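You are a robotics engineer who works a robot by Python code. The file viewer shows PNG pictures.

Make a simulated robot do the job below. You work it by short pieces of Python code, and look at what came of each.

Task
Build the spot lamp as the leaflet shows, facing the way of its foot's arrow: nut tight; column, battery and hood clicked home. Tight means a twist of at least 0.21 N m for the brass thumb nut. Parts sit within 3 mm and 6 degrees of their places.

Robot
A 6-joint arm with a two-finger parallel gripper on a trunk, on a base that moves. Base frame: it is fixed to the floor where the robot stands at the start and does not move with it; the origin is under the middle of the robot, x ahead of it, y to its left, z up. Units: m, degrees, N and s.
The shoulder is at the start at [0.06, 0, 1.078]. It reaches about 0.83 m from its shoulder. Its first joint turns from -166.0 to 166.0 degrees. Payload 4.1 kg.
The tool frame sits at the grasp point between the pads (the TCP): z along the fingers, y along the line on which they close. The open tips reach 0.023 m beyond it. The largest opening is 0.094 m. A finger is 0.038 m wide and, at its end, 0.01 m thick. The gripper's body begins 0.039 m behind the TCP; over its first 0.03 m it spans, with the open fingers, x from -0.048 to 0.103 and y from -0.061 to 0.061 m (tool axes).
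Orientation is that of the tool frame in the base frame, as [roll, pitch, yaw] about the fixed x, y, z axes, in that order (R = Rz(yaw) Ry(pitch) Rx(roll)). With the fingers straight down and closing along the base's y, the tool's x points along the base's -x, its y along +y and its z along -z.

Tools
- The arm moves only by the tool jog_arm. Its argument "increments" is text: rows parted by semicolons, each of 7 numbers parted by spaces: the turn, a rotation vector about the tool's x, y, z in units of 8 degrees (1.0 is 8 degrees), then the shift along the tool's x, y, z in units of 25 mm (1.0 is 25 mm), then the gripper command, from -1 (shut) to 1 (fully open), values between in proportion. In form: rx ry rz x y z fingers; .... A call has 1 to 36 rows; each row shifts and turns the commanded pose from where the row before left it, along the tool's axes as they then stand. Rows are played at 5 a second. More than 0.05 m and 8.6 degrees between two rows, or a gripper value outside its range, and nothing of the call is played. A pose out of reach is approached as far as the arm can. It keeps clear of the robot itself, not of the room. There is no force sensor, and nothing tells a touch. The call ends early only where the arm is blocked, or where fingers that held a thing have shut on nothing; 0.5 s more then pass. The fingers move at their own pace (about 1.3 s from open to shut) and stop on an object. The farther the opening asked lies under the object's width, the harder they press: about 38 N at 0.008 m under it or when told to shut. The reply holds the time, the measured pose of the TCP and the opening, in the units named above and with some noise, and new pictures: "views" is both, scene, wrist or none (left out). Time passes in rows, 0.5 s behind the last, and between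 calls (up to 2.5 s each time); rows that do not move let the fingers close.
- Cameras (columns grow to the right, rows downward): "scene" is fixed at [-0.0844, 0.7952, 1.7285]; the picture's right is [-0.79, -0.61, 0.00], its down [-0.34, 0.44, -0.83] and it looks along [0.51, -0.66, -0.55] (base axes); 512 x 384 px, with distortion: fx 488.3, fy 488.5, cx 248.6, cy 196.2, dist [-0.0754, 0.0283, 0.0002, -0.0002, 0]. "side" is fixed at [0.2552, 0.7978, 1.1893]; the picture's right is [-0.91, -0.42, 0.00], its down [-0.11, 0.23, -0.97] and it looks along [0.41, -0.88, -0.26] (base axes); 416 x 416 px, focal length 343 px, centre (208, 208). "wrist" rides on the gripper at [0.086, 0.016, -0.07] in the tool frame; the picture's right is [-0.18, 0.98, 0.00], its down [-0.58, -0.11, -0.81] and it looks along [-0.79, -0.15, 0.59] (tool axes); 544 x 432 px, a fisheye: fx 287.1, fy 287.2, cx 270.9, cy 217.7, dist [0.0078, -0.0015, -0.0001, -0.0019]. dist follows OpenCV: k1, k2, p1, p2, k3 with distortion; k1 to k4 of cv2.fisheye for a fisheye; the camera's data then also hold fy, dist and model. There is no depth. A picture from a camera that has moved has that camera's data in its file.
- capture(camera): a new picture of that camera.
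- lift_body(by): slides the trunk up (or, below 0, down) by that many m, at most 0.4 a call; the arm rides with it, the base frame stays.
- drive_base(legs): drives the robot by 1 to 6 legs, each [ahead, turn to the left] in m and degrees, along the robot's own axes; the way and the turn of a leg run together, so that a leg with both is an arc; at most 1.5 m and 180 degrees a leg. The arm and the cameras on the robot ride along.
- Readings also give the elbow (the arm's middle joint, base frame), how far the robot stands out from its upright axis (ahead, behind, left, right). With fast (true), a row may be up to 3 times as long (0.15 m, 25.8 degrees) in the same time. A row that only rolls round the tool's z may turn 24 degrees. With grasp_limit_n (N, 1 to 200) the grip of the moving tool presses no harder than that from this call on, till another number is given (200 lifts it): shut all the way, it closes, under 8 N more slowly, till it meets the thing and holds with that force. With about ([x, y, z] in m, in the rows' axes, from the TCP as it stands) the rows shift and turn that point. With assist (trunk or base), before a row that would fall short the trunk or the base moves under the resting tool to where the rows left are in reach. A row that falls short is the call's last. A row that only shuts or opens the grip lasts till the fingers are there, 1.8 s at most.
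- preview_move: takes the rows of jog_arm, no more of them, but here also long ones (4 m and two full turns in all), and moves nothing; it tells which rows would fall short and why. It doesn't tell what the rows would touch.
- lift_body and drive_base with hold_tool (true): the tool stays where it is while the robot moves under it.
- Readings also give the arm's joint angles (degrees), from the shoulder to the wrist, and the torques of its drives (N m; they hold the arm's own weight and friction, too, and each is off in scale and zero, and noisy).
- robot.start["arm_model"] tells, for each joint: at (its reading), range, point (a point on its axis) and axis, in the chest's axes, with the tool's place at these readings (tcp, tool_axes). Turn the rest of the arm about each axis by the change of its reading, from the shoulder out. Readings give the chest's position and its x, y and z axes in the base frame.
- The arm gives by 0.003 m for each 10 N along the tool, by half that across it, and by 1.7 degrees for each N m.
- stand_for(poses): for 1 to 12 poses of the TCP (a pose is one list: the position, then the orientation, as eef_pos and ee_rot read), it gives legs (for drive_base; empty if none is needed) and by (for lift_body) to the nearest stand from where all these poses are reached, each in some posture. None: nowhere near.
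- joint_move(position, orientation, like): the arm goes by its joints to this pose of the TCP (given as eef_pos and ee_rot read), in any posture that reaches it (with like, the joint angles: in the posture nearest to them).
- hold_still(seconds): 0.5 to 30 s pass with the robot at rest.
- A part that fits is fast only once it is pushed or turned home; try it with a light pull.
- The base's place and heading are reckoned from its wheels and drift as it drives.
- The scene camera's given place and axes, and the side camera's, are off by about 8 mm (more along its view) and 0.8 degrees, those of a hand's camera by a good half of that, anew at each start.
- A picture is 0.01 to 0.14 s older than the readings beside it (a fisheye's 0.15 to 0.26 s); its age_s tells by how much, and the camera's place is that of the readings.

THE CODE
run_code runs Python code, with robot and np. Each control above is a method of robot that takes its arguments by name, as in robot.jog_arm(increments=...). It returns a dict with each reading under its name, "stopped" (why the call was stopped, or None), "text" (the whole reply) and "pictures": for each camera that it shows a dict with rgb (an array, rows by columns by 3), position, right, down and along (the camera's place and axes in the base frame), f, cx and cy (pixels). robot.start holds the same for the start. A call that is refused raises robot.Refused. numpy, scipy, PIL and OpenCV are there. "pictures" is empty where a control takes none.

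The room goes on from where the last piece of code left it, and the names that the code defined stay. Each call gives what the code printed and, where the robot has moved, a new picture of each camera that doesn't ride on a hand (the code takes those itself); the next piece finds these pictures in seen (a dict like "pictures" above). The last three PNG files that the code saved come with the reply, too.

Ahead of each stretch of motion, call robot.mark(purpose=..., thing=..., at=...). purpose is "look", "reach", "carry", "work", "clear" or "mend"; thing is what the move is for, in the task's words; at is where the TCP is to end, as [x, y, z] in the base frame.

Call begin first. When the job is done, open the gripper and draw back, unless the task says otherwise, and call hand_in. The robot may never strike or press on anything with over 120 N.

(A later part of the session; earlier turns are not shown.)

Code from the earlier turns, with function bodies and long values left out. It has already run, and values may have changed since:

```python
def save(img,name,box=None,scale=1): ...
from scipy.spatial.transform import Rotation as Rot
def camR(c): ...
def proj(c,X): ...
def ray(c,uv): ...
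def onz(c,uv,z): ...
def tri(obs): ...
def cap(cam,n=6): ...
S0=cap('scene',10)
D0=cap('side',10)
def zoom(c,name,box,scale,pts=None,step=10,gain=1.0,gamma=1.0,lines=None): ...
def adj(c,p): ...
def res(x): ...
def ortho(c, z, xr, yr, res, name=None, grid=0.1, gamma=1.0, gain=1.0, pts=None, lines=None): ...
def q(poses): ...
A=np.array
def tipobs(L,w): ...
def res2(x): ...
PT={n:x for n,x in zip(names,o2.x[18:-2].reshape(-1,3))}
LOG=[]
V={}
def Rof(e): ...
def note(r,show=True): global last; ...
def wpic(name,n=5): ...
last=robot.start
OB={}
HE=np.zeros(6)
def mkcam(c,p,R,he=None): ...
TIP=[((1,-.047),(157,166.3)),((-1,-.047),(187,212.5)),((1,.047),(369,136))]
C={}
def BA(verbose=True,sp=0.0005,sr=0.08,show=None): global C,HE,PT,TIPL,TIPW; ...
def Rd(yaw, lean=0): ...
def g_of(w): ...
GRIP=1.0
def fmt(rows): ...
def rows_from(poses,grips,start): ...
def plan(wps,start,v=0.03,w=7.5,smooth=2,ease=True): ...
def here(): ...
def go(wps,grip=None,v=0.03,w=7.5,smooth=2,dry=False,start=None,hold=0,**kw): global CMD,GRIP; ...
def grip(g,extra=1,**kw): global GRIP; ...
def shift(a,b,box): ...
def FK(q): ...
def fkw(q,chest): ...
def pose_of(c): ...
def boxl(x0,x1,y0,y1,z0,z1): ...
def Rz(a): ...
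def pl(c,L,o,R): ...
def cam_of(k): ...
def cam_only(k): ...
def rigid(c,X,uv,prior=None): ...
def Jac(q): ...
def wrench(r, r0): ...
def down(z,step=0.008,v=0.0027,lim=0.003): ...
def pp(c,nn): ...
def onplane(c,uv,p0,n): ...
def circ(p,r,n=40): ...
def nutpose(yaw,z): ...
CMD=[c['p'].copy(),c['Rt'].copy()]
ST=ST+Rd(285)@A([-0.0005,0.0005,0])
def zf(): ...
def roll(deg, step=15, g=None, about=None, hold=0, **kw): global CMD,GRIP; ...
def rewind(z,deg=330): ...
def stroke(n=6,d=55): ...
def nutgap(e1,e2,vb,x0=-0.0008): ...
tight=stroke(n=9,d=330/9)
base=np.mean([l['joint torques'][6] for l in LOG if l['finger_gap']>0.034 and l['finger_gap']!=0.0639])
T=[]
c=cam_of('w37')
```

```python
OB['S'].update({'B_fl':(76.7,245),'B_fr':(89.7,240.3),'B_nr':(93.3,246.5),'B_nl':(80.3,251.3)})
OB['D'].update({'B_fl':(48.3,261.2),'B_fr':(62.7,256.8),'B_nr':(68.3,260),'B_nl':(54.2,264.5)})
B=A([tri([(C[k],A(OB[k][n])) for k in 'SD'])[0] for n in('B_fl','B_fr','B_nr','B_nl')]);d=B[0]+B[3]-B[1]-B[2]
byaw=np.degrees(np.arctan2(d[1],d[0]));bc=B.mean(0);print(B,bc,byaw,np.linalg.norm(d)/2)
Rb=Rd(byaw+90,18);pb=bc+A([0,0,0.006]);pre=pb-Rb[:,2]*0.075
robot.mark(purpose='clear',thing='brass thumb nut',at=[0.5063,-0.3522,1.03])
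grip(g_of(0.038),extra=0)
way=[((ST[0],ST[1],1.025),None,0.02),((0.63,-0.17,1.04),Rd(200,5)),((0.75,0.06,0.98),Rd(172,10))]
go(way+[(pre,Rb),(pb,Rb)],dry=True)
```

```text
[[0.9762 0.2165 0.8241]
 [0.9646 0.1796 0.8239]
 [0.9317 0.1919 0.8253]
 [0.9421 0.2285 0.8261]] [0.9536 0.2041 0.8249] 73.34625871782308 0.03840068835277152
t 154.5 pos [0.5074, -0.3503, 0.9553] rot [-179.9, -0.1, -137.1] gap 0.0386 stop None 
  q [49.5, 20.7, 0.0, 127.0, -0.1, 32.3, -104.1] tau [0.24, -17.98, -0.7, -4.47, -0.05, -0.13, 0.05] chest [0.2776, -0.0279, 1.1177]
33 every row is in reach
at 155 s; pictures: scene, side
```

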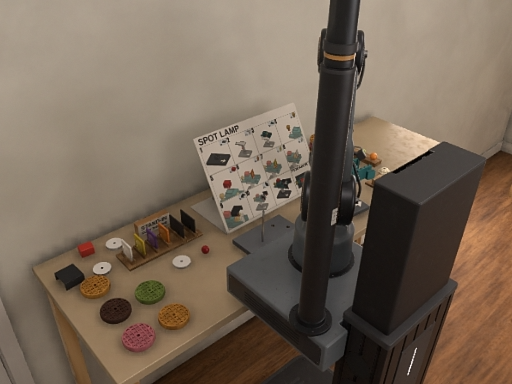

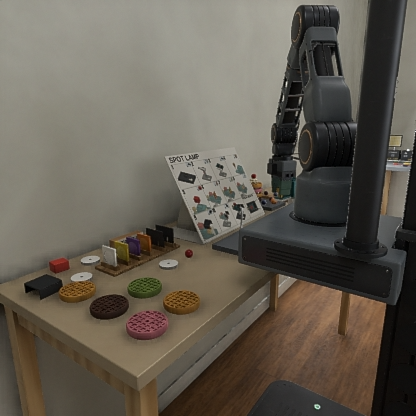

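```python
def go2(wps,g2,after,**kw):
    # like go, but the grip changes to g2 after that many rows
    global CMD,GRIP
    hold=kw.pop('hold',0);ps=plan(wps,CMD,kw.pop('v',.03),kw.pop('w',7.5),2);ps+=[ps[-1]]*hold
    rows=rows_from(ps,[GRIP if i<after else g2 for i in range(len(ps))],CMD)
    for i in range(0,len(rows),36):
        r=note(robot.jog_arm(increments=fmt(rows[i:i+36]),**kw))
        if r['stopped']: print(r['text']);CMD=here();GRIP=g2;raise RuntimeError('stopped')
    CMD=[ps[-1][0],ps[-1][1]];GRIP=g2
    print('  err mm',((A(r['eef_pos'])-CMD[0])*1e3).round(1))
robot.mark(purpose='reach',thing='battery',at=[float(v) for v in pb])
go2(way,g_of(0.062),5,v=0.035,hold=2);wpic('w38')
go([((0.88,0.19,0.94),Rb),(pre,Rb,0.02)],hold=2);wpic('w39')
nn=['wd1','wd2','wd3','cherry','or_n','or_f','yel_n','yel_f','white_n','white_f','d1_n','d1_f','d2_n','d2_f','hood1','hood2','hood3','hood4','rack','lf_bl']
c=cam_of('w38');zoom(c,'a.png',(0,0,544,290),2.9,step=20,gamma=.8,pts=np.r_[pp(c,nn),proj(c,B)])
c=cam_of('w39');zoom(c,'b.png',(0,0,544,290),2.9,step=20,gamma=.8,pts=np.r_[pp(c,nn),proj(c,B)])
```

```text
t 159.0 pos [0.7505, 0.0628, 0.9797] rot [179.9, 10.1, 172.4] gap 0.0625 stop None 
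  q [-27.2, 23.2, 0.0, 117.1, -7.6, 30.6, 29.4] tau [0.82, -20.81, -0.68, -5.11, 0.02, -0.39, -0.01] chest [0.2775, -0.0278, 1.1177]
  err mm [ 0.5  2.8 -0.3]
t 161.9 pos [0.9297, 0.2145, 0.9028] rot [-180.0, 18.2, 163.5] gap 0.0625 stop None 
  q [-38.1, 65.2, 0.0, 56.4, -17.2, 46.2, 53.5] tau [0.13, -33.38, -0.69, -6.48, -0.33, -0.42, 0.05] chest [0.2776, -0.0277, 1.1177]
  err mm [-1.7  3.7  0.6] deg [-0.06 -0.19  0.15]
at 162 s; pictures: scene, side, a.png, b.png
```

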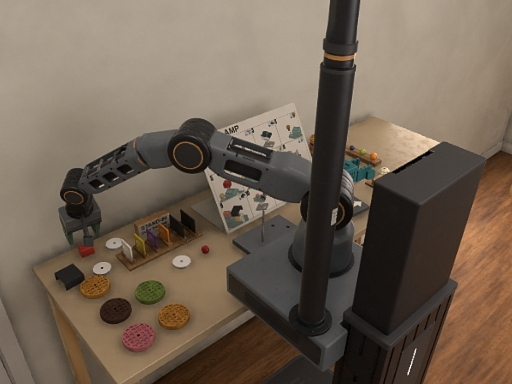

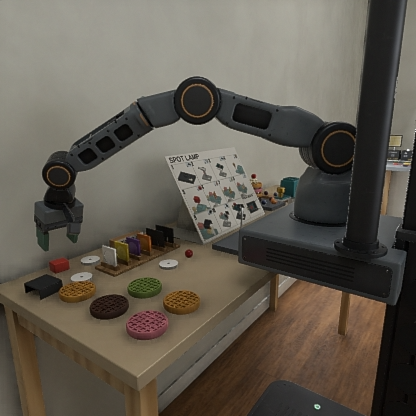

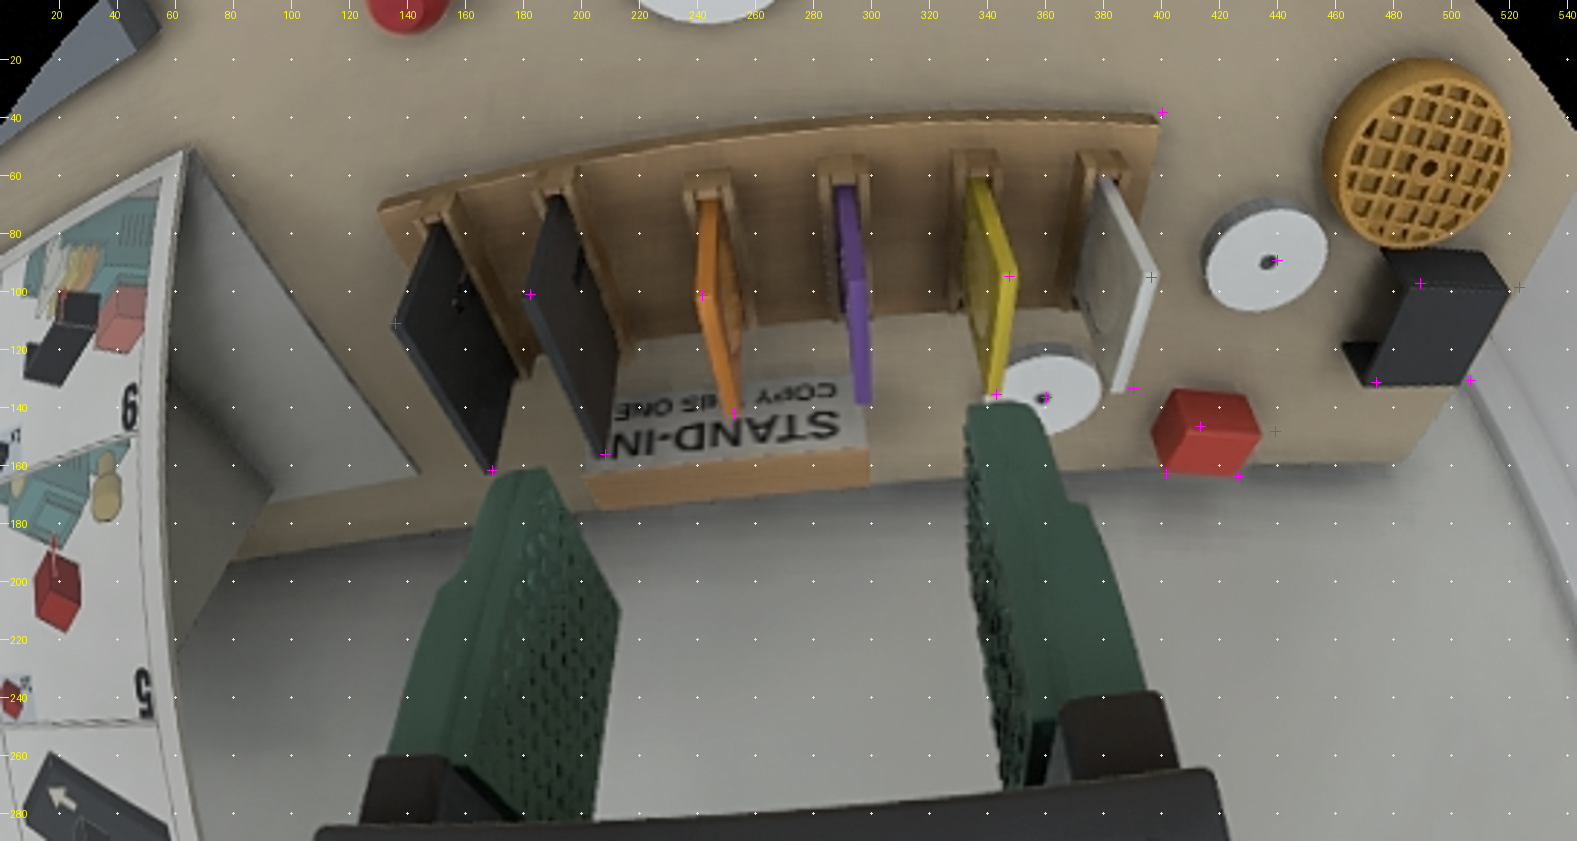

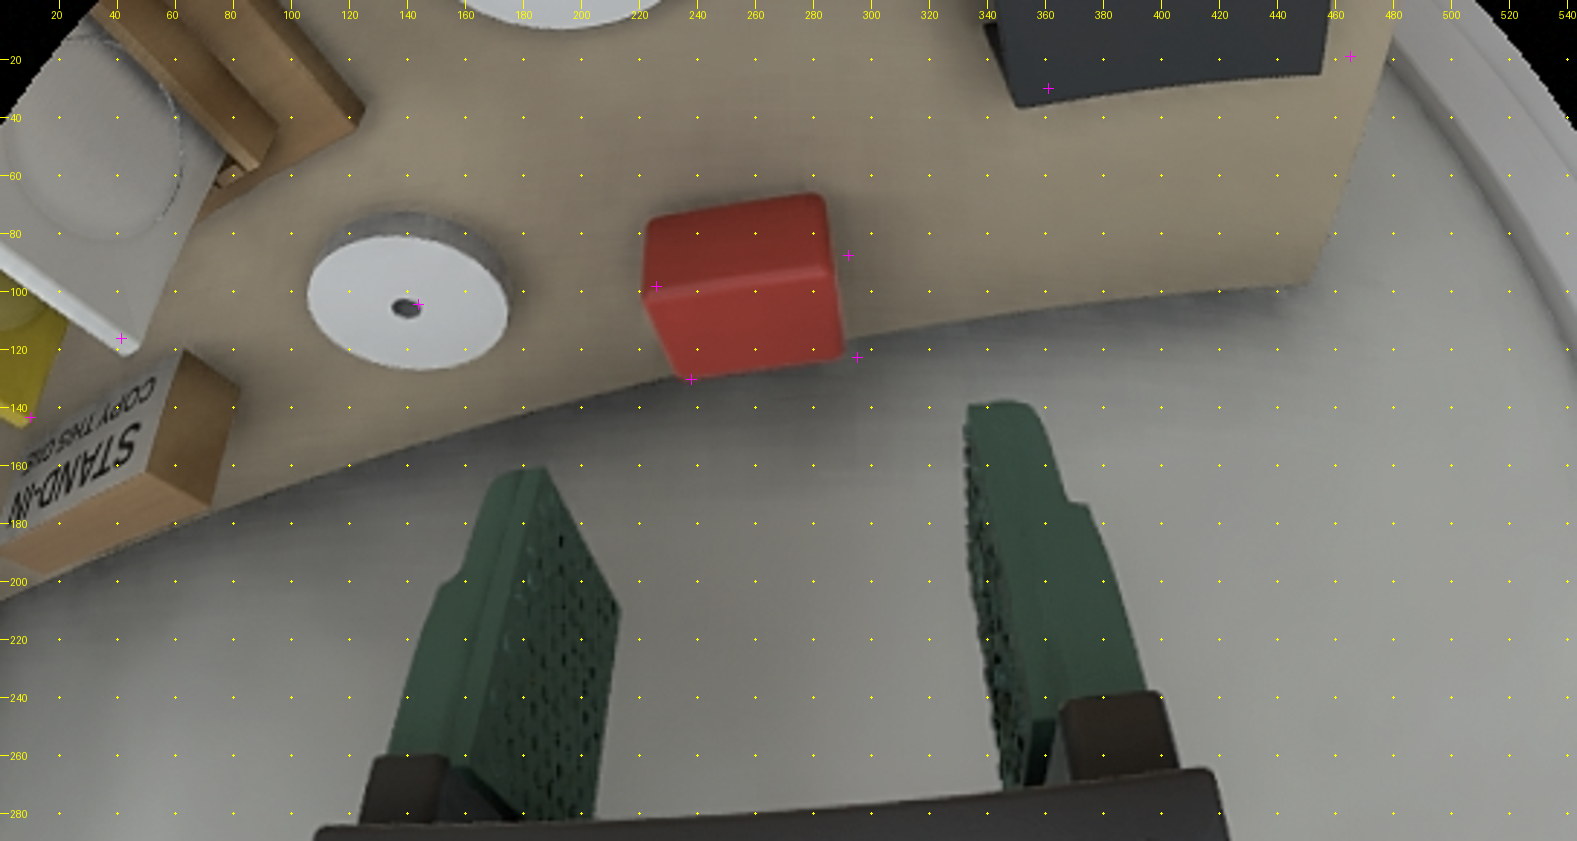

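```python
zoom(V['w38'],'a.png',(120,40,310,175),8,gamma=.6);zoom(V['w38'],'b.png',(320,30,530,175),7.4,gamma=.6);zoom(V['w39'],'c.png',(120,10,470,140),4.5,gamma=.7)
```

```text
at 162 s; pictures: a.png, b.png, c.png
```

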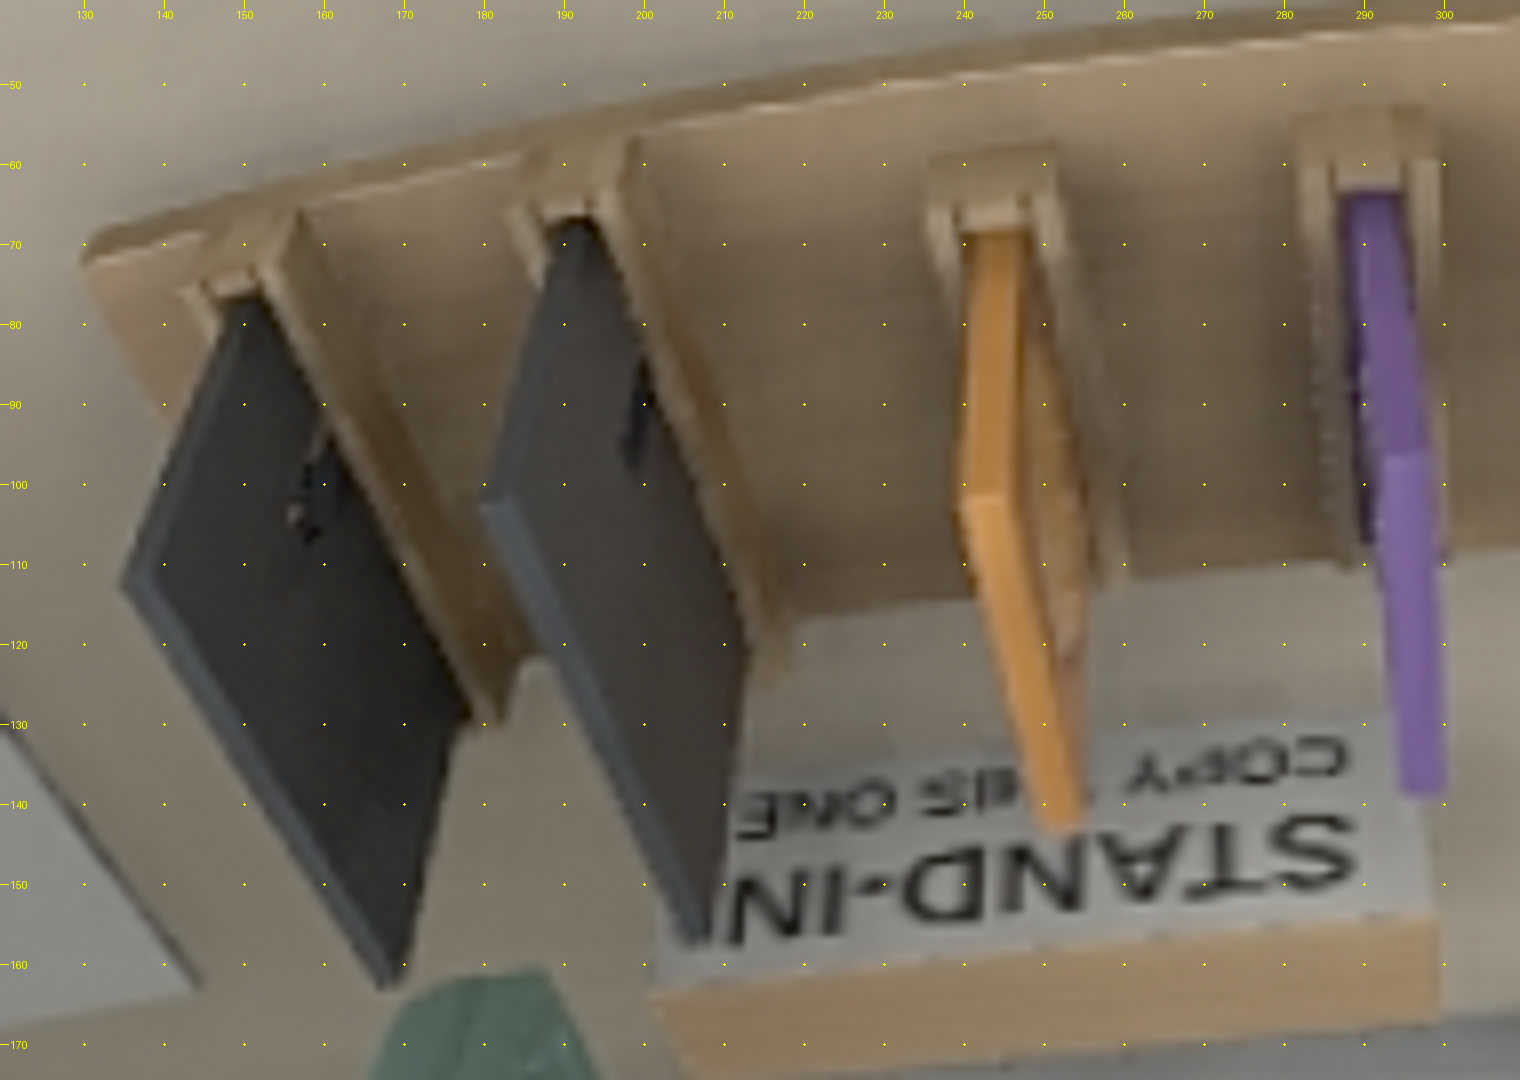

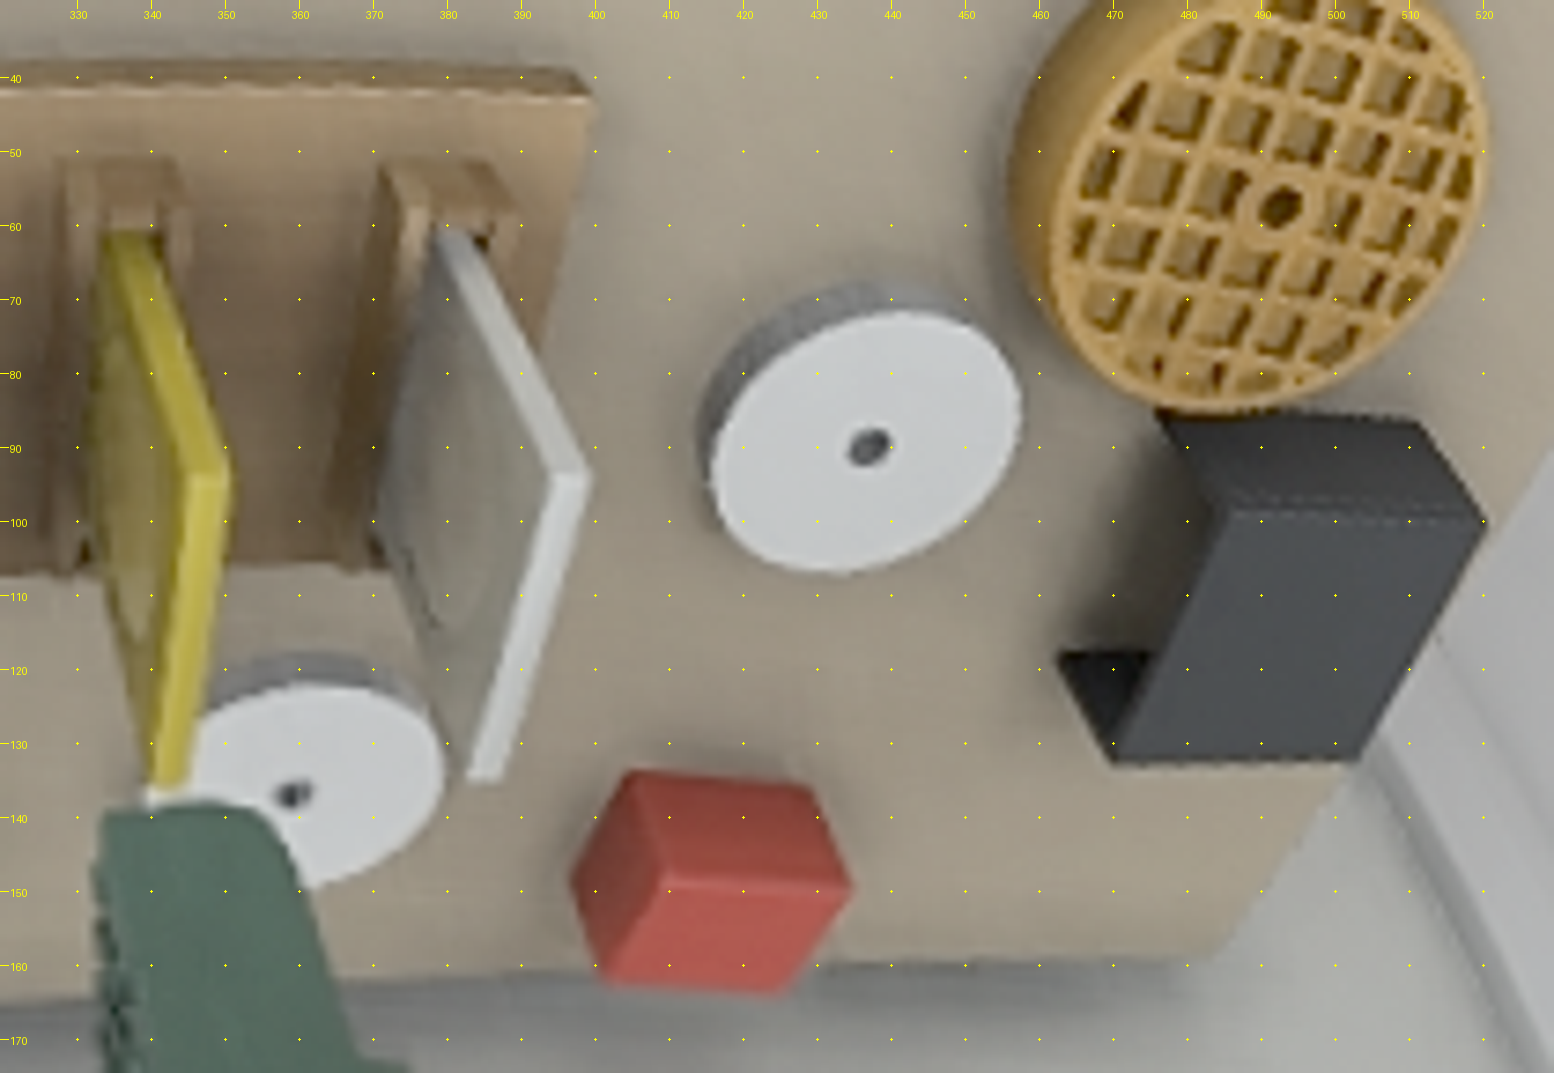

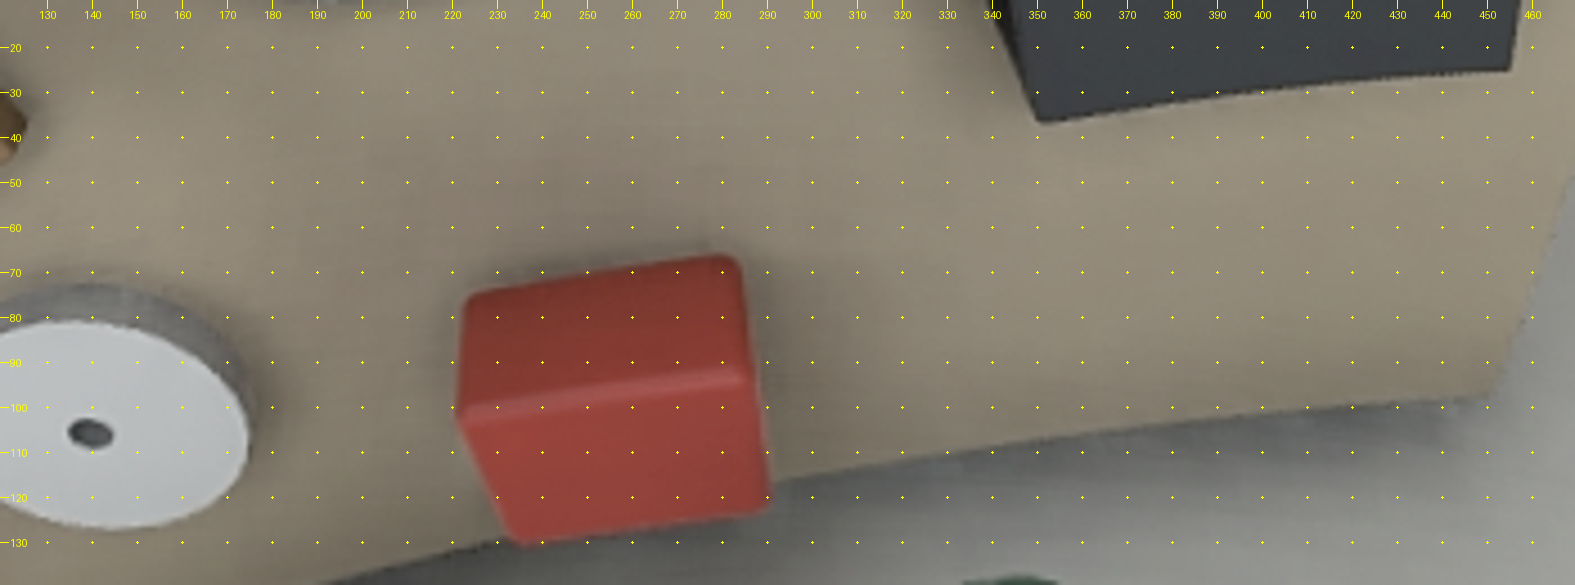

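```python
OB['w38']={'d2_n':(136.2,112),'d2_f':(168,163.2),'d1_n':(181.3,102.3),'d1_f':(206.6,157.8),'or_n':(242.4,101.6),'or_f':(252.2,143.6),'yel_n':(347.8,93.7),'yel_f':(342,136),'white_n':(396.8,93.9),'white_f':(384.9,135.3),
'wd2':(437,90),'wd3':(359.3,136.9),'hood1':(503.2,132.7),'hood2':(469.6,133.1),'hood3':(485.7,97.5),'hood4':(520.5,100),'hood4b':(511,86.4),'hood2b':(462,117.5),'rack':(397,39.2),
'B_fl':(425.4,164.2),'B_fr':(400.8,162.6),'B_nr':(409.5,148),'B_nl':(435.3,149.6),'tabc':(483.8,158.8)}
OB['w39']={'wd3':(139.6,105.8),'hood1':(455.3,25.3),'hood2':(350,37),'hood2b':(338.3,8),'B_fl':(291.8,123),'B_fr':(233.5,131),'B_nr':(220.3,102),'B_nl':(287.2,91.8),'tabc':(451,97.8)}
BA(show=['B_','hood','or','yel','white','d1','d2','wd','tabc'])
c=C['w39'];B=A([PT[n] for n in('B_fl','B_fr','B_nr','B_nl')]);zb=B[:,2].mean()
B=A([onz(c,OB['w39'][n],zb) for n in('B_fl','B_fr','B_nr','B_nl')]);d=B[0]+B[3]-B[1]-B[2];e=B[0]+B[1]-B[2]-B[3]
print(B.mean(0),np.degrees(np.arctan2(d[1],d[0])),np.degrees(np.arctan2(e[1],e[0]))+90,np.linalg.norm(d)/2,np.linalg.norm(e)/2)
```

```text
cost 249.4042239451547 HE [ 0.0417 -0.2203 -0.1978] [0.0086 0.0054 0.0012] sd [0.0436 0.0723 0.0707] [0.0003 0.0003 0.0011] odo [-0.0001 -0.0004 -0.0014  0.0004  0.0003  0.0001  0.0229  0.0186]
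w0 [ 0.01 -0.04 -0.03] [-0.   0.   0.1]
w2 [0.   0.01 0.16] [-1.3 -0.   0.9]
w3 [ 0.02  0.02 -0.01] [ 0.3 -0.3  0.1]
w4 [-0.01  0.02 -0.02] [ 0.4 -0.  -0.6]
w5 [ 0.01 -0.03 -0.09] [0.1 0.3 0.6]
w11 [ 0.   -0.02 -0.  ] [0.3 0.5 0. ]
w16 [-0.   -0.    0.03] [-0.   1.8 -0.2]
w17 [-0.07  0.03  0.  ] [-0.4 -0.   0.3]
w18 [ 0.01 -0.02  0.05] [0.7 0.1 0.1]
w19 [ 0.01  0.02 -0.  ] [ 1.   0.3 -0.2]
w20 [-0.02 -0.01  0.01] [0.4 0.1 0.2]
w26 [-0.02  0.02  0.02] [ 0.6 -0.5  0.6]
w28 [-0.   -0.   -0.01] [ 0.4 -0.4 -0.2]
w29 [ 0.03 -0.05 -0.12] [ 0.4 -0.4  0. ]
w38 [ 0.04 -0.01  0.  ] [ 2.9  3.6 -0.7]
w39 [ 0.01 -0.01  0.02] [ 5.3  7.7 -1.1]
studtip [ 0.3504 -0.6333  0.9205] {'w0': 1.5, 'w2': 0.7, 'S': 1.1, 'D': 0.2, 'w3': 0.9, 'w5': 0.1}
wd1 [0.711  0.0678 0.8036] {'w0': 0.1, 'w2': 0.1, 'S': 0.4, 'D': 0.1, 'w18': 0.6, 'w20': 0.3, 'w29': 0.7}
tail2 [ 0.6034 -0.0337  0.7965] {'w0': 0.2, 'w2': 0.5, 'S': 1.4}
yel_n [0.8032 0.1189 0.8609] {'w0': 0.2, 'w2': 0.0, 'S': 0.7, 'D': 0.4, 'w38': 0.3}
yel_f [0.8534 0.1089 0.859 ] {'w0': 1.3, 'w2': 0.4, 'S': 0.2, 'D': 0.3, 'w18': 0.4, 'w38': 0.3}
wd3 [0.9263 0.1324 0.8029] {'w2': 0.5, 'S': 0.6, 'D': 0.7, 'w18': 0.0, 'w38': 0.2, 'w39': 0.2}
or_n [0.7873 0.0398 0.8596] {'w2': 0.3, 'S': 1.0, 'D': 0.9, 'w18': 0.1, 'w38': 0.4}
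or_f [0.8369 0.0293 0.8589] {'w2': 1.1, 'S': 0.2, 'D': 0.1, 'w18': 0.2, 'w38': 0.4}
sock [ 0.4798 -0.4172  0.8485] {'S': 1.8, 'D': 0.8}
wd2 [0.8692 0.2263 0.802 ] {'S': 0.1, 'D': 0.4, 'w38': 0.1}
white_n [0.8117 0.1582 0.8613] {'S': 0.4, 'D': 0.6, 'w38': 0.2}
white_f [0.8635 0.1488 0.8587] {'S': 0.3, 'D': 0.7, 'w38': 0.1}
d1_n [0.7629 0.0018 0.8683] {'S': 0.7, 'D': 0.9, 'w38': 0.2}
d1_f [ 0.837  -0.0169  0.8619] {'S': 0.2, 'D': 0.2, 'w38': 0.2}
d2_n [ 0.751  -0.0306  0.8743] {'S': 1.2, 'D': 1.6, 'w38': 0.2}
d2_f [ 0.8243 -0.0522  0.8663] {'S': 0.5, 'D': 1.1, 'w38': 0.4}
hood1 [0.9387 0.3322 0.8192] {'S': 0.6, 'D': 0.7, 'w38': 0.4, 'w39': 0.0}
hood2 [0.932  0.2753 0.8182] {'S': 0.7, 'D': 0.2, 'w38': 0.6, 'w39': 0.2}
hood3 [0.8729 0.2835 0.8176] {'S': 0.3, 'D': 0.4, 'w38': 0.2}
hood4 [0.8805 0.3396 0.8176] {'S': 0.4, 'D': 0.3, 'w38': 0.3}
hood4b [0.8799 0.339  0.7948] {'S': 0.0, 'D': 0.2, 'w38': 0.1}
bat [0.9361 0.2302 0.8397] {'S': 2.4, 'D': 1.8}
B_fl [0.9867 0.2204 0.8189] {'S': 0.3, 'D': 0.1, 'w38': 0.4, 'w39': 0.2}
B_fr [0.9722 0.1828 0.8202] {'S': 0.6, 'D': 0.7, 'w38': 0.3, 'w39': 0.3}
B_nr [0.9424 0.1925 0.82  ] {'S': 0.8, 'D': 0.5, 'w38': 0.2, 'w39': 0.3}
B_nl [0.9558 0.2304 0.8192] {'S': 0.3, 'D': 0.6, 'w38': 0.2, 'w39': 0.1}
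hood2b [0.9253 0.2751 0.799 ] {'w38': 2.1, 'w39': 0.3}
tabc [1.0218 0.3389 0.8053] {'w38': 2.2, 'w39': 0.4}
[0.9642 0.2063 0.8196] 71.95395854653104 71.86013558450952 0.04054712605635436 0.031860500693203314
at 162 s; pictures: none, as the robot has not moved
```

```python
PT0={}
def BA(show=(),sp=0.0006,sr=0.08,views=4):
    global HE,PT,C,PSD
    wv=[k for k in OB if k not in('S','D')];cnt={}
    for k in OB:
        for n in OB[k]: cnt[n]=cnt.get(n,0)+1
    nm=[n for n in cnt if cnt[n]>1];ix={n:i for i,n in enumerate(nm)};P0={k:pose_of(V[k]) for k in wv};n0=26+6*len(wv);vi={k:26+6*i for i,k in enumerate(wv)}
    def gc(k,x):
        if k=='S': return adj(S0,x[6:12])
        if k=='D': return adj(D0,x[12:18])
        p,R=P0[k];d=x[vi[k]:vi[k]+6];p=p+d[3:];R=Rot.from_rotvec(d[:3]).as_matrix()@R
        if k in('w0','w1'): Q=Rot.from_rotvec(x[18:21]).as_matrix();p=Q@p+x[21:24];R=Q@R
        return mkcam(V[k],p,R,x[:6])
    dep={k:list(range(6))+list(range(vi[k],vi[k]+6))+(list(range(18,24)) if k in('w0','w1') else []) for k in wv};dep['S']=list(range(6,12));dep['D']=list(range(12,18))
    x=np.zeros(n0);x[:6]=HE;x[24:26]=.023,.019;cs={k:gc(k,x) for k in OB}
    x=np.r_[x,A([PT[n] if n in PT else tri([(cs[k],A(OB[k][n])) for k in OB if n in OB[k]])[0] for n in nm]).ravel()]
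    rd=np.radians
    sig=np.r_[[rd(.35)]*3,[.004]*3,([rd(.6)]*3+[.008]*3)*2,[rd(.05),rd(.05),rd(.7),.005,.005,.0005],[.001,.0004],np.concatenate([[rd(sr)]*3+[sp if k!='w2' else .002]*3 for k in wv])]
    mu=np.zeros(n0);mu[24:26]=.023,.019;N=len(x)
    tipf=lambda x:(proj(mkcam(V['w0'],np.zeros(3),np.eye(3),x[:6]),[[a*x[25],y,x[24]] for (a,y),_ in TIP])-A([u for _,u in TIP])).ravel()
    for it in range(14):
        H=np.zeros((N,N));g=np.zeros(N);H[range(n0),range(n0)]=1/sig**2;g[:n0]=(x[:n0]-mu)/sig**2;cost=(((x[:n0]-mu)/sig)**2).sum()
        def add(cols,J,r): H[np.ix_(cols,cols)]+=J.T@J;g[cols]+=J.T@r
        def bump(j): y=x.copy();y[j]+=1e-6;return y
        cols=[0,1,2,3,4,5,24,25];r=tipf(x);add(cols,A([(tipf(bump(j))-r)/1e-6 for j in cols]).T,r)
        X=x[n0:].reshape(-1,3)
        for k in OB:
            ids=[ix[n] for n in OB[k] if n in ix]
            if not ids: continue
            uv=A([OB[k][n] for n in OB[k] if n in ix]);c=gc(k,x);p=proj(c,X[ids]);s=.6 if k in 'SD' else .4
            e=np.linalg.norm(p-uv,axis=1)/s;w=np.repeat((1+(e/1.5)**2)**-.25/s,2);r=(p-uv).ravel()*w;cost+=(r**2).sum()
            Jc=A([(proj(gc(k,bump(j)),X[ids])-p).ravel()/1e-6 for j in dep[k]]).T;Jp=np.zeros((2*len(ids),3*len(ids)))
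            for a in range(3):
                d=(proj(c,X[ids]+1e-6*np.eye(3)[a])-p)/1e-6
                for m in range(len(ids)): Jp[2*m:2*m+2,3*m+a]=d[m]
            add(dep[k]+[n0+3*i+a for i in ids for a in range(3)],np.c_[Jc,Jp]*w[:,None],r)
        dx=np.linalg.solve(H+np.eye(N)*100,-g);x=x+dx
    sd=np.sqrt(np.diag(np.linalg.inv(H+np.eye(N))))
    HE=x[:6];C={k:gc(k,x) for k in OB};PT={n:v for n,v in zip(nm,x[n0:].reshape(-1,3))};PSD={n:v for n,v in zip(nm,sd[n0:].reshape(-1,3))}
    print('cost',cost/2,abs(dx).max(),'HE',np.degrees(HE[:3]),HE[3:])
    for k in wv[-views:]: print(k,np.degrees(x[vi[k]:vi[k]+3]).round(2),(x[vi[k]+3:vi[k]+6]*1e3).round(1))
    for n in nm:
        e={k:np.round(np.linalg.norm(proj(C[k],PT[n])[0]-OB[k][n]),1).item() for k in OB if n in OB[k]}
        if any(n.startswith(s) for s in show) or max(e.values())>1.5: print(n,PT[n],(PSD[n]*1e3).round(1),e)
BA(show=['B_','hood','or','yel','white','d1','d2','wd','tabc','k_stud'],views=20)
ct=mkcam(V['w0'],np.zeros(3),np.eye(3))
c=C['w39'];B=A([PT[n] for n in('B_fl','B_fr','B_nr','B_nl')]);zb=B[:,2].mean()
B=A([onz(c,OB['w39'][n],zb) for n in('B_fl','B_fr','B_nr','B_nl')]);d=B[0]+B[3]-B[1]-B[2];e=B[0]+B[1]-B[2]-B[3]
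print(B.mean(0),np.degrees(np.arctan2(d[1],d[0])),np.degrees(np.arctan2(e[1],e[0]))+90,np.linalg.norm(d)/2,np.linalg.norm(e)/2)
```

```text
cost 85.47139940818059 1.8609042256272965e-09 HE [ 0.0947 -0.2451 -0.2436] [0.0093 0.0055 0.0003]
w0 [ 0.02 -0.04 -0.01] [0.  0.  0.1]
w2 [-0.04  0.    0.16] [-1.6  0.5  0.8]
w3 [ 0.04  0.02 -0.02] [ 0.2 -0.3  0.1]
w4 [-0.01  0.02 -0.03] [ 0.4 -0.3 -0.6]
w5 [ 0.02 -0.02 -0.08] [ 0.1 -0.1  0.5]
w11 [-0.02 -0.   -0.03] [-0.3  0.3  0.2]
w16 [-0.03 -0.01  0.05] [-0.8  1.1 -0.5]
w17 [-0.03  0.05  0.01] [-0.5 -0.1  0.1]
w18 [-0.01  0.02 -0.02] [-0.1 -0.2 -0.1]
w19 [-0.   -0.01  0.  ] [ 0.1 -0.2 -0. ]
w20 [-0.01 -0.01 -0.  ] [ 0.3 -0.2  0.3]
w26 [-0.02  0.02  0.02] [ 0.4 -0.3  0.5]
w28 [-0.01  0.   -0.  ] [ 0.2 -0.1 -0.4]
w29 [ 0.06 -0.02 -0.04] [-0.1 -0.3  0.1]
w38 [ 0.01  0.02 -0.03] [-0.1 -0.2 -0.3]
w39 [ 0.01 -0.    0.01] [0.2 0.7 0.1]
wd1 [0.7074 0.0648 0.8071] [0.7 0.6 1.2] {'w0': 0.2, 'w2': 0.1, 'S': 0.1, 'D': 0.2, 'w18': 0.2, 'w20': 0.0, 'w29': 0.3}
yel_n [0.7971 0.1148 0.8646] [1.  0.5 1.4] {'w0': 0.4, 'w2': 0.4, 'S': 0.7, 'D': 0.3, 'w38': 0.3}
yel_f [0.8462 0.1048 0.8629] [0.9 0.5 1.2] {'w0': 1.0, 'w2': 0.2, 'S': 0.1, 'D': 0.4, 'w18': 0.2, 'w38': 0.1}
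wd3 [0.9186 0.128  0.8073] [0.7 0.5 1.2] {'w2': 0.2, 'S': 0.3, 'D': 0.5, 'w18': 0.1, 'w38': 0.2, 'w39': 0.0}
or_n [0.7816 0.0371 0.8632] [0.7 0.4 1.2] {'w2': 0.7, 'S': 1.1, 'D': 0.8, 'w18': 0.1, 'w38': 0.2}
or_f [0.83   0.0267 0.8627] [0.9 0.5 1.2] {'w2': 0.6, 'S': 0.3, 'D': 0.3, 'w18': 0.4, 'w38': 0.6}
wd2 [0.8615 0.2203 0.8069] [1.1 0.7 1.5] {'S': 0.2, 'D': 0.1, 'w38': 0.0}
white_n [0.805  0.1534 0.8652] [1.2 0.6 1.5] {'S': 0.3, 'D': 0.5, 'w38': 0.1}
white_f [0.8553 0.1441 0.8631] [1.4 0.6 1.5] {'S': 0.4, 'D': 0.2, 'w38': 0.0}
d1_n [ 0.7608 -0.0036  0.8671] [1.8 1.7 2.7] {'S': 0.6, 'D': 0.4, 'w38': 0.0}
d1_f [ 0.832  -0.0201  0.8642] [2.7 1.9 2.6] {'S': 0.2, 'D': 0.1, 'w38': 0.0}
d2_n [ 0.7524 -0.0414  0.8676] [1.9 2.5 2.9] {'S': 0.6, 'D': 0.2, 'w38': 0.1}
d2_f [ 0.8244 -0.0599  0.8637] [3.3 3.1 3.3] {'S': 0.3, 'D': 0.4, 'w38': 0.0}
hood1 [0.9297 0.3238 0.8242] [1.1 0.8 1.4] {'S': 0.6, 'D': 0.5, 'w38': 0.3, 'w39': 0.1}
hood2 [0.923  0.2685 0.8235] [1.  0.6 1.4] {'S': 0.7, 'D': 0.3, 'w38': 0.2, 'w39': 0.1}
hood3 [0.8651 0.2765 0.8221] [1.1 0.9 1.4] {'S': 0.4, 'D': 0.2, 'w38': 0.1}
hood4 [0.8728 0.3318 0.8222] [1.1 0.9 1.3] {'S': 0.3, 'D': 0.1, 'w38': 0.1}
hood4b [0.8721 0.3311 0.7996] [1.1 0.9 1.4] {'S': 0.2, 'D': 0.3, 'w38': 0.1}
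B_fl [0.9767 0.2149 0.8237] [1.2 0.6 1.3] {'S': 0.4, 'D': 0.2, 'w38': 0.2, 'w39': 0.2}
B_fr [0.9633 0.1778 0.8245] [1.  0.6 1.3] {'S': 0.4, 'D': 0.4, 'w38': 0.3, 'w39': 0.1}
B_nr [0.9342 0.1872 0.8242] [0.9 0.6 1.2] {'S': 0.5, 'D': 0.3, 'w38': 0.2, 'w39': 0.1}
B_nl [0.9471 0.2245 0.8235] [1.  0.6 1.3] {'S': 0.1, 'D': 0.8, 'w38': 0.1, 'w39': 0.1}
k_stud [ 0.5071 -0.3511  0.9313] [0.3 0.3 1.1] {'w16': 0.1, 'w17': 0.2, 'w26': 0.1, 'w29': 0.2}
hood2b [0.9205 0.2685 0.799 ] [1.  0.6 1.6] {'w38': 0.3, 'w39': 0.1}
tabc [1.0245 0.3356 0.8009] [3.4 1.6 2.5] {'w38': 0.3, 'w39': 0.1}
[0.9553 0.201  0.824 ] 72.05676138538533 71.87599408957938 0.039663299661538476 0.031168255838787913
at 162 s; pictures: none, as the robot has not moved
```

```python
def rebase(k):
    global CMD
    c=C[k] if k in C else cam_of(k);print('rebase',((c['p']-CMD[0])*1e3).round(1));CMD=[c['p'].copy(),c['Rt'].copy()]
rebase('w39');bc=A([0.9553,0.201,0.824]);Rb=Rd(162,18);pb=bc+Rz(162)@A([0.004,0,0.011])
go([(pb-Rb[:,2]*0.04,Rb),(pb,Rb)],v=0.013,hold=2);wpic('w40')
grip(-1,extra=1);wpic('w41')
MB=boxl(-.02,.02,-.016,.016,-.024,0)
for k,f in(('w40','a.png'),('w41','b.png')):
    c=cam_of(k);print(c['p']);zoom(c,f,(40,110,360,260),4.9,gamma=.7,lines=pl(c,MB,bc,Rz(72)),pts=pp(c,['wd3']))
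```

```text
rebase [-1.1  4.3  0.4]
t 164.0 pos [0.9534, 0.1996, 0.8353] rot [179.7, 17.9, 162.1] gap 0.0625 stop None 
  q [-35.9, 77.9, 0.0, 43.3, -16.2, 46.3, 52.0] tau [0.18, -34.48, -0.63, -6.38, -0.28, -0.43, 0.06] chest [0.2777, -0.0277, 1.1177]
  err mm [ 1.9 -2.6  0.3] deg [0.3  0.01 0.19]
t 165.2 pos [0.9532, 0.1996, 0.8348] rot [179.8, 18.0, 161.6] gap 0.0389 stop None 
  q [-36.0, 78.0, 0.0, 43.2, -16.3, 46.4, 52.5] tau [0.05, -33.19, -0.66, -6.65, -0.2, -0.34, 0.03] chest [0.2776, -0.0278, 1.1178]
[0.9532 0.1995 0.8356]
[0.9528 0.1995 0.8348]
at 165 s; pictures: scene, side, a.png, b.png
```

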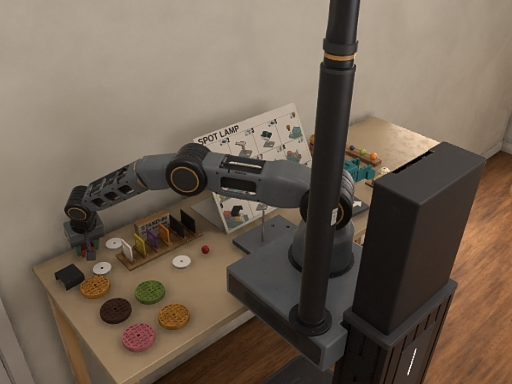

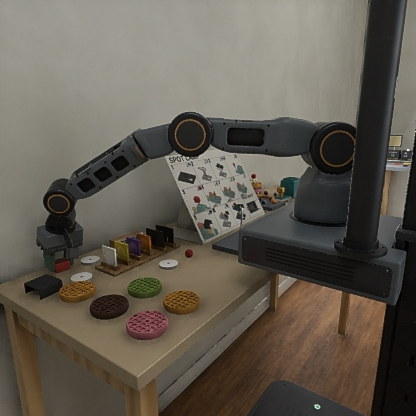

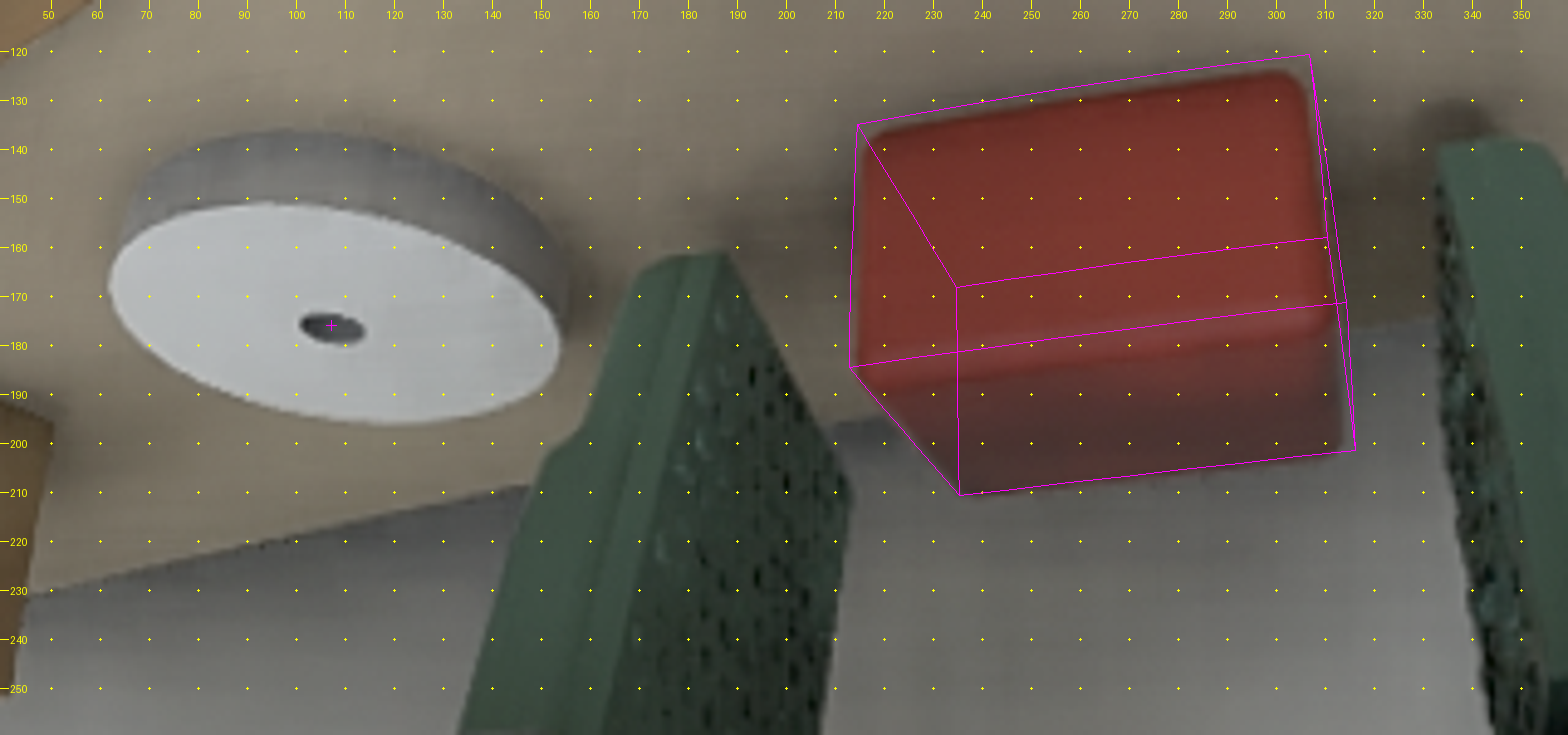

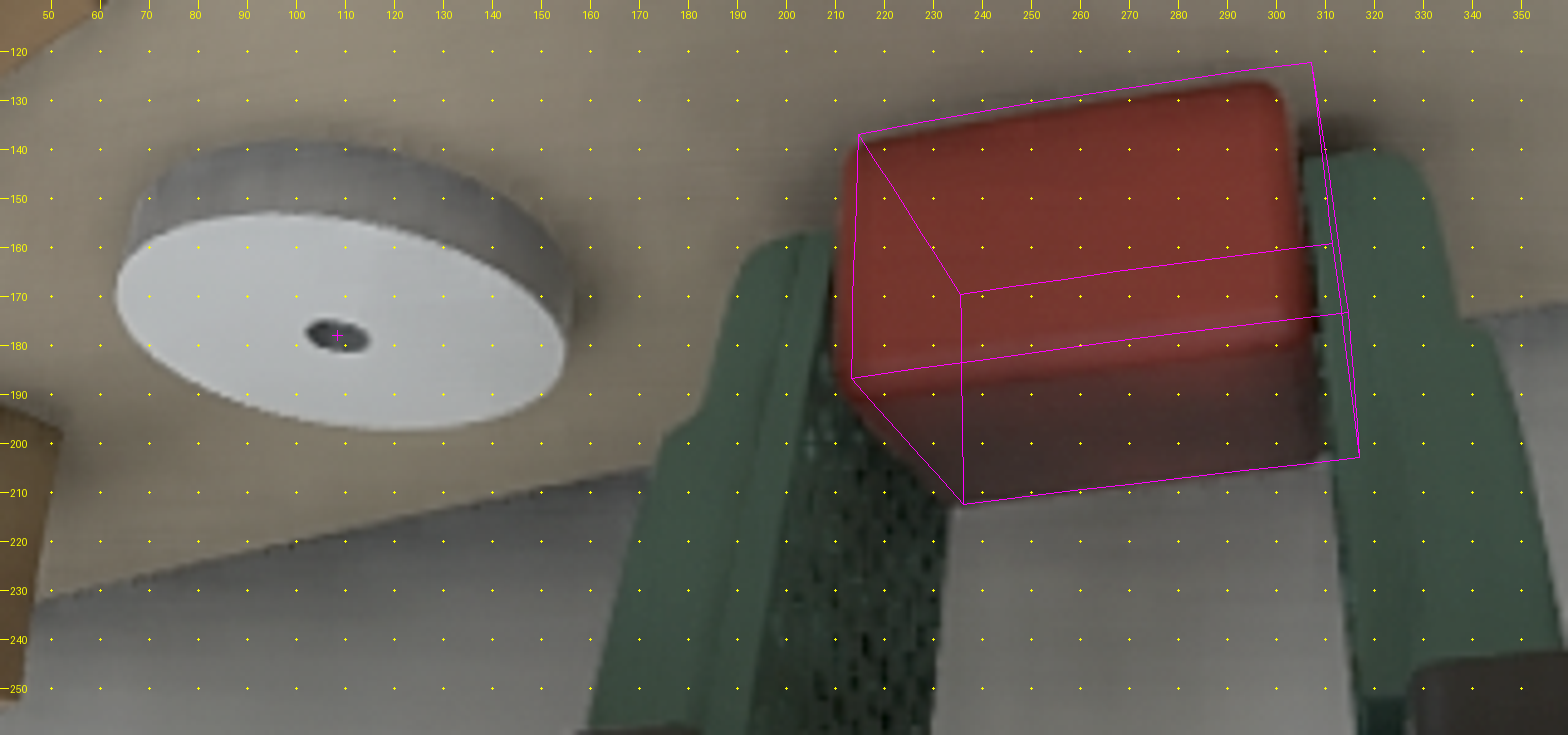

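```python
c=cam_of('w41');bt=c['Rt'].T@(bc+A([0.0004,0,0])-c['p']);bt[1]=-0.0004;print(bt)
c=cam_of('w25');OB['w25']={'R_rw':(298.3,96.3),'R_rn':(212.7,111),'R_fn':(237.8,177.5),'R_fw':(307.8,168),'k_br':(209.5,66.5),'k_bl':(310.3,48.3),'foot_fr':(331.2,117.3)}
Q=A([onz(c,OB['w25'][n],0.9735) for n in('R_rw','R_rn','R_fn','R_fw')]);print(Q.mean(0))
seat=A([*(PT['k_stud']-Rz(72.1)@A([0.0655,0,0]))[:2],0.968]);print(seat)
Rs=Rd(162.1,18);ps=seat+A([0,0,0.024])-Rs@bt
robot.mark(purpose='carry',thing='battery',at=[float(v) for v in ps])
way=[(pb+A([-0.01,0,0.05]),None,0.015),((0.85,0.16,0.98),None),((0.68,-0.06,1.05),None),((0.58,-0.27,1.06),None),(ps+A([0.01,0.02,0.05]),Rs),(ps+A([0,0,0.028]),Rs,0.012)]
go(way,dry=True,v=0.035)
go(way,v=0.035,hold=2);wpic('w42');c=cam_of('w42');print(c['p'])
MR=boxl(-.0225,.0225,-.0197,.0197,0,0.0055)
zoom(c,'a.png',(170,60,370,230),7,gamma=.7,lines=pl(c,MR,seat,Rz(72.1))+pl(c,MB,c['p']+c['Rt']@bt,Rz(72.1)))
zoom(c,'b.png',(0,0,544,290),2.9,step=20,gamma=.7,pts=pp(c,['lf_br','b_or','b_bl','b_pl','r_or','green','h1','h2','h3','foot_fl','foot_fr']))
```

```text
[ 0.0012 -0.0004  0.011 ]
[ 0.4854 -0.4175  0.9735]
[ 0.487  -0.4134  0.968 ]
32 every row is in reach
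t 172.3 pos [0.4863, -0.4145, 1.0304] rot [-180.0, 17.8, 161.8] gap 0.0389 stop None 
  q [62.8, 13.6, 0.0, 121.6, 24.8, 37.4, -75.2] tau [0.65, -17.27, -0.55, -6.07, 0.29, -0.31, -0.01] chest [0.2776, -0.0279, 1.1177]
  err mm [ 1.3 -2.2 -0.4] deg [ 0.06  0.19 -0.3 ]
[ 0.4866 -0.4141  1.0303]
at 172 s; pictures: scene, side, a.png, b.png
```

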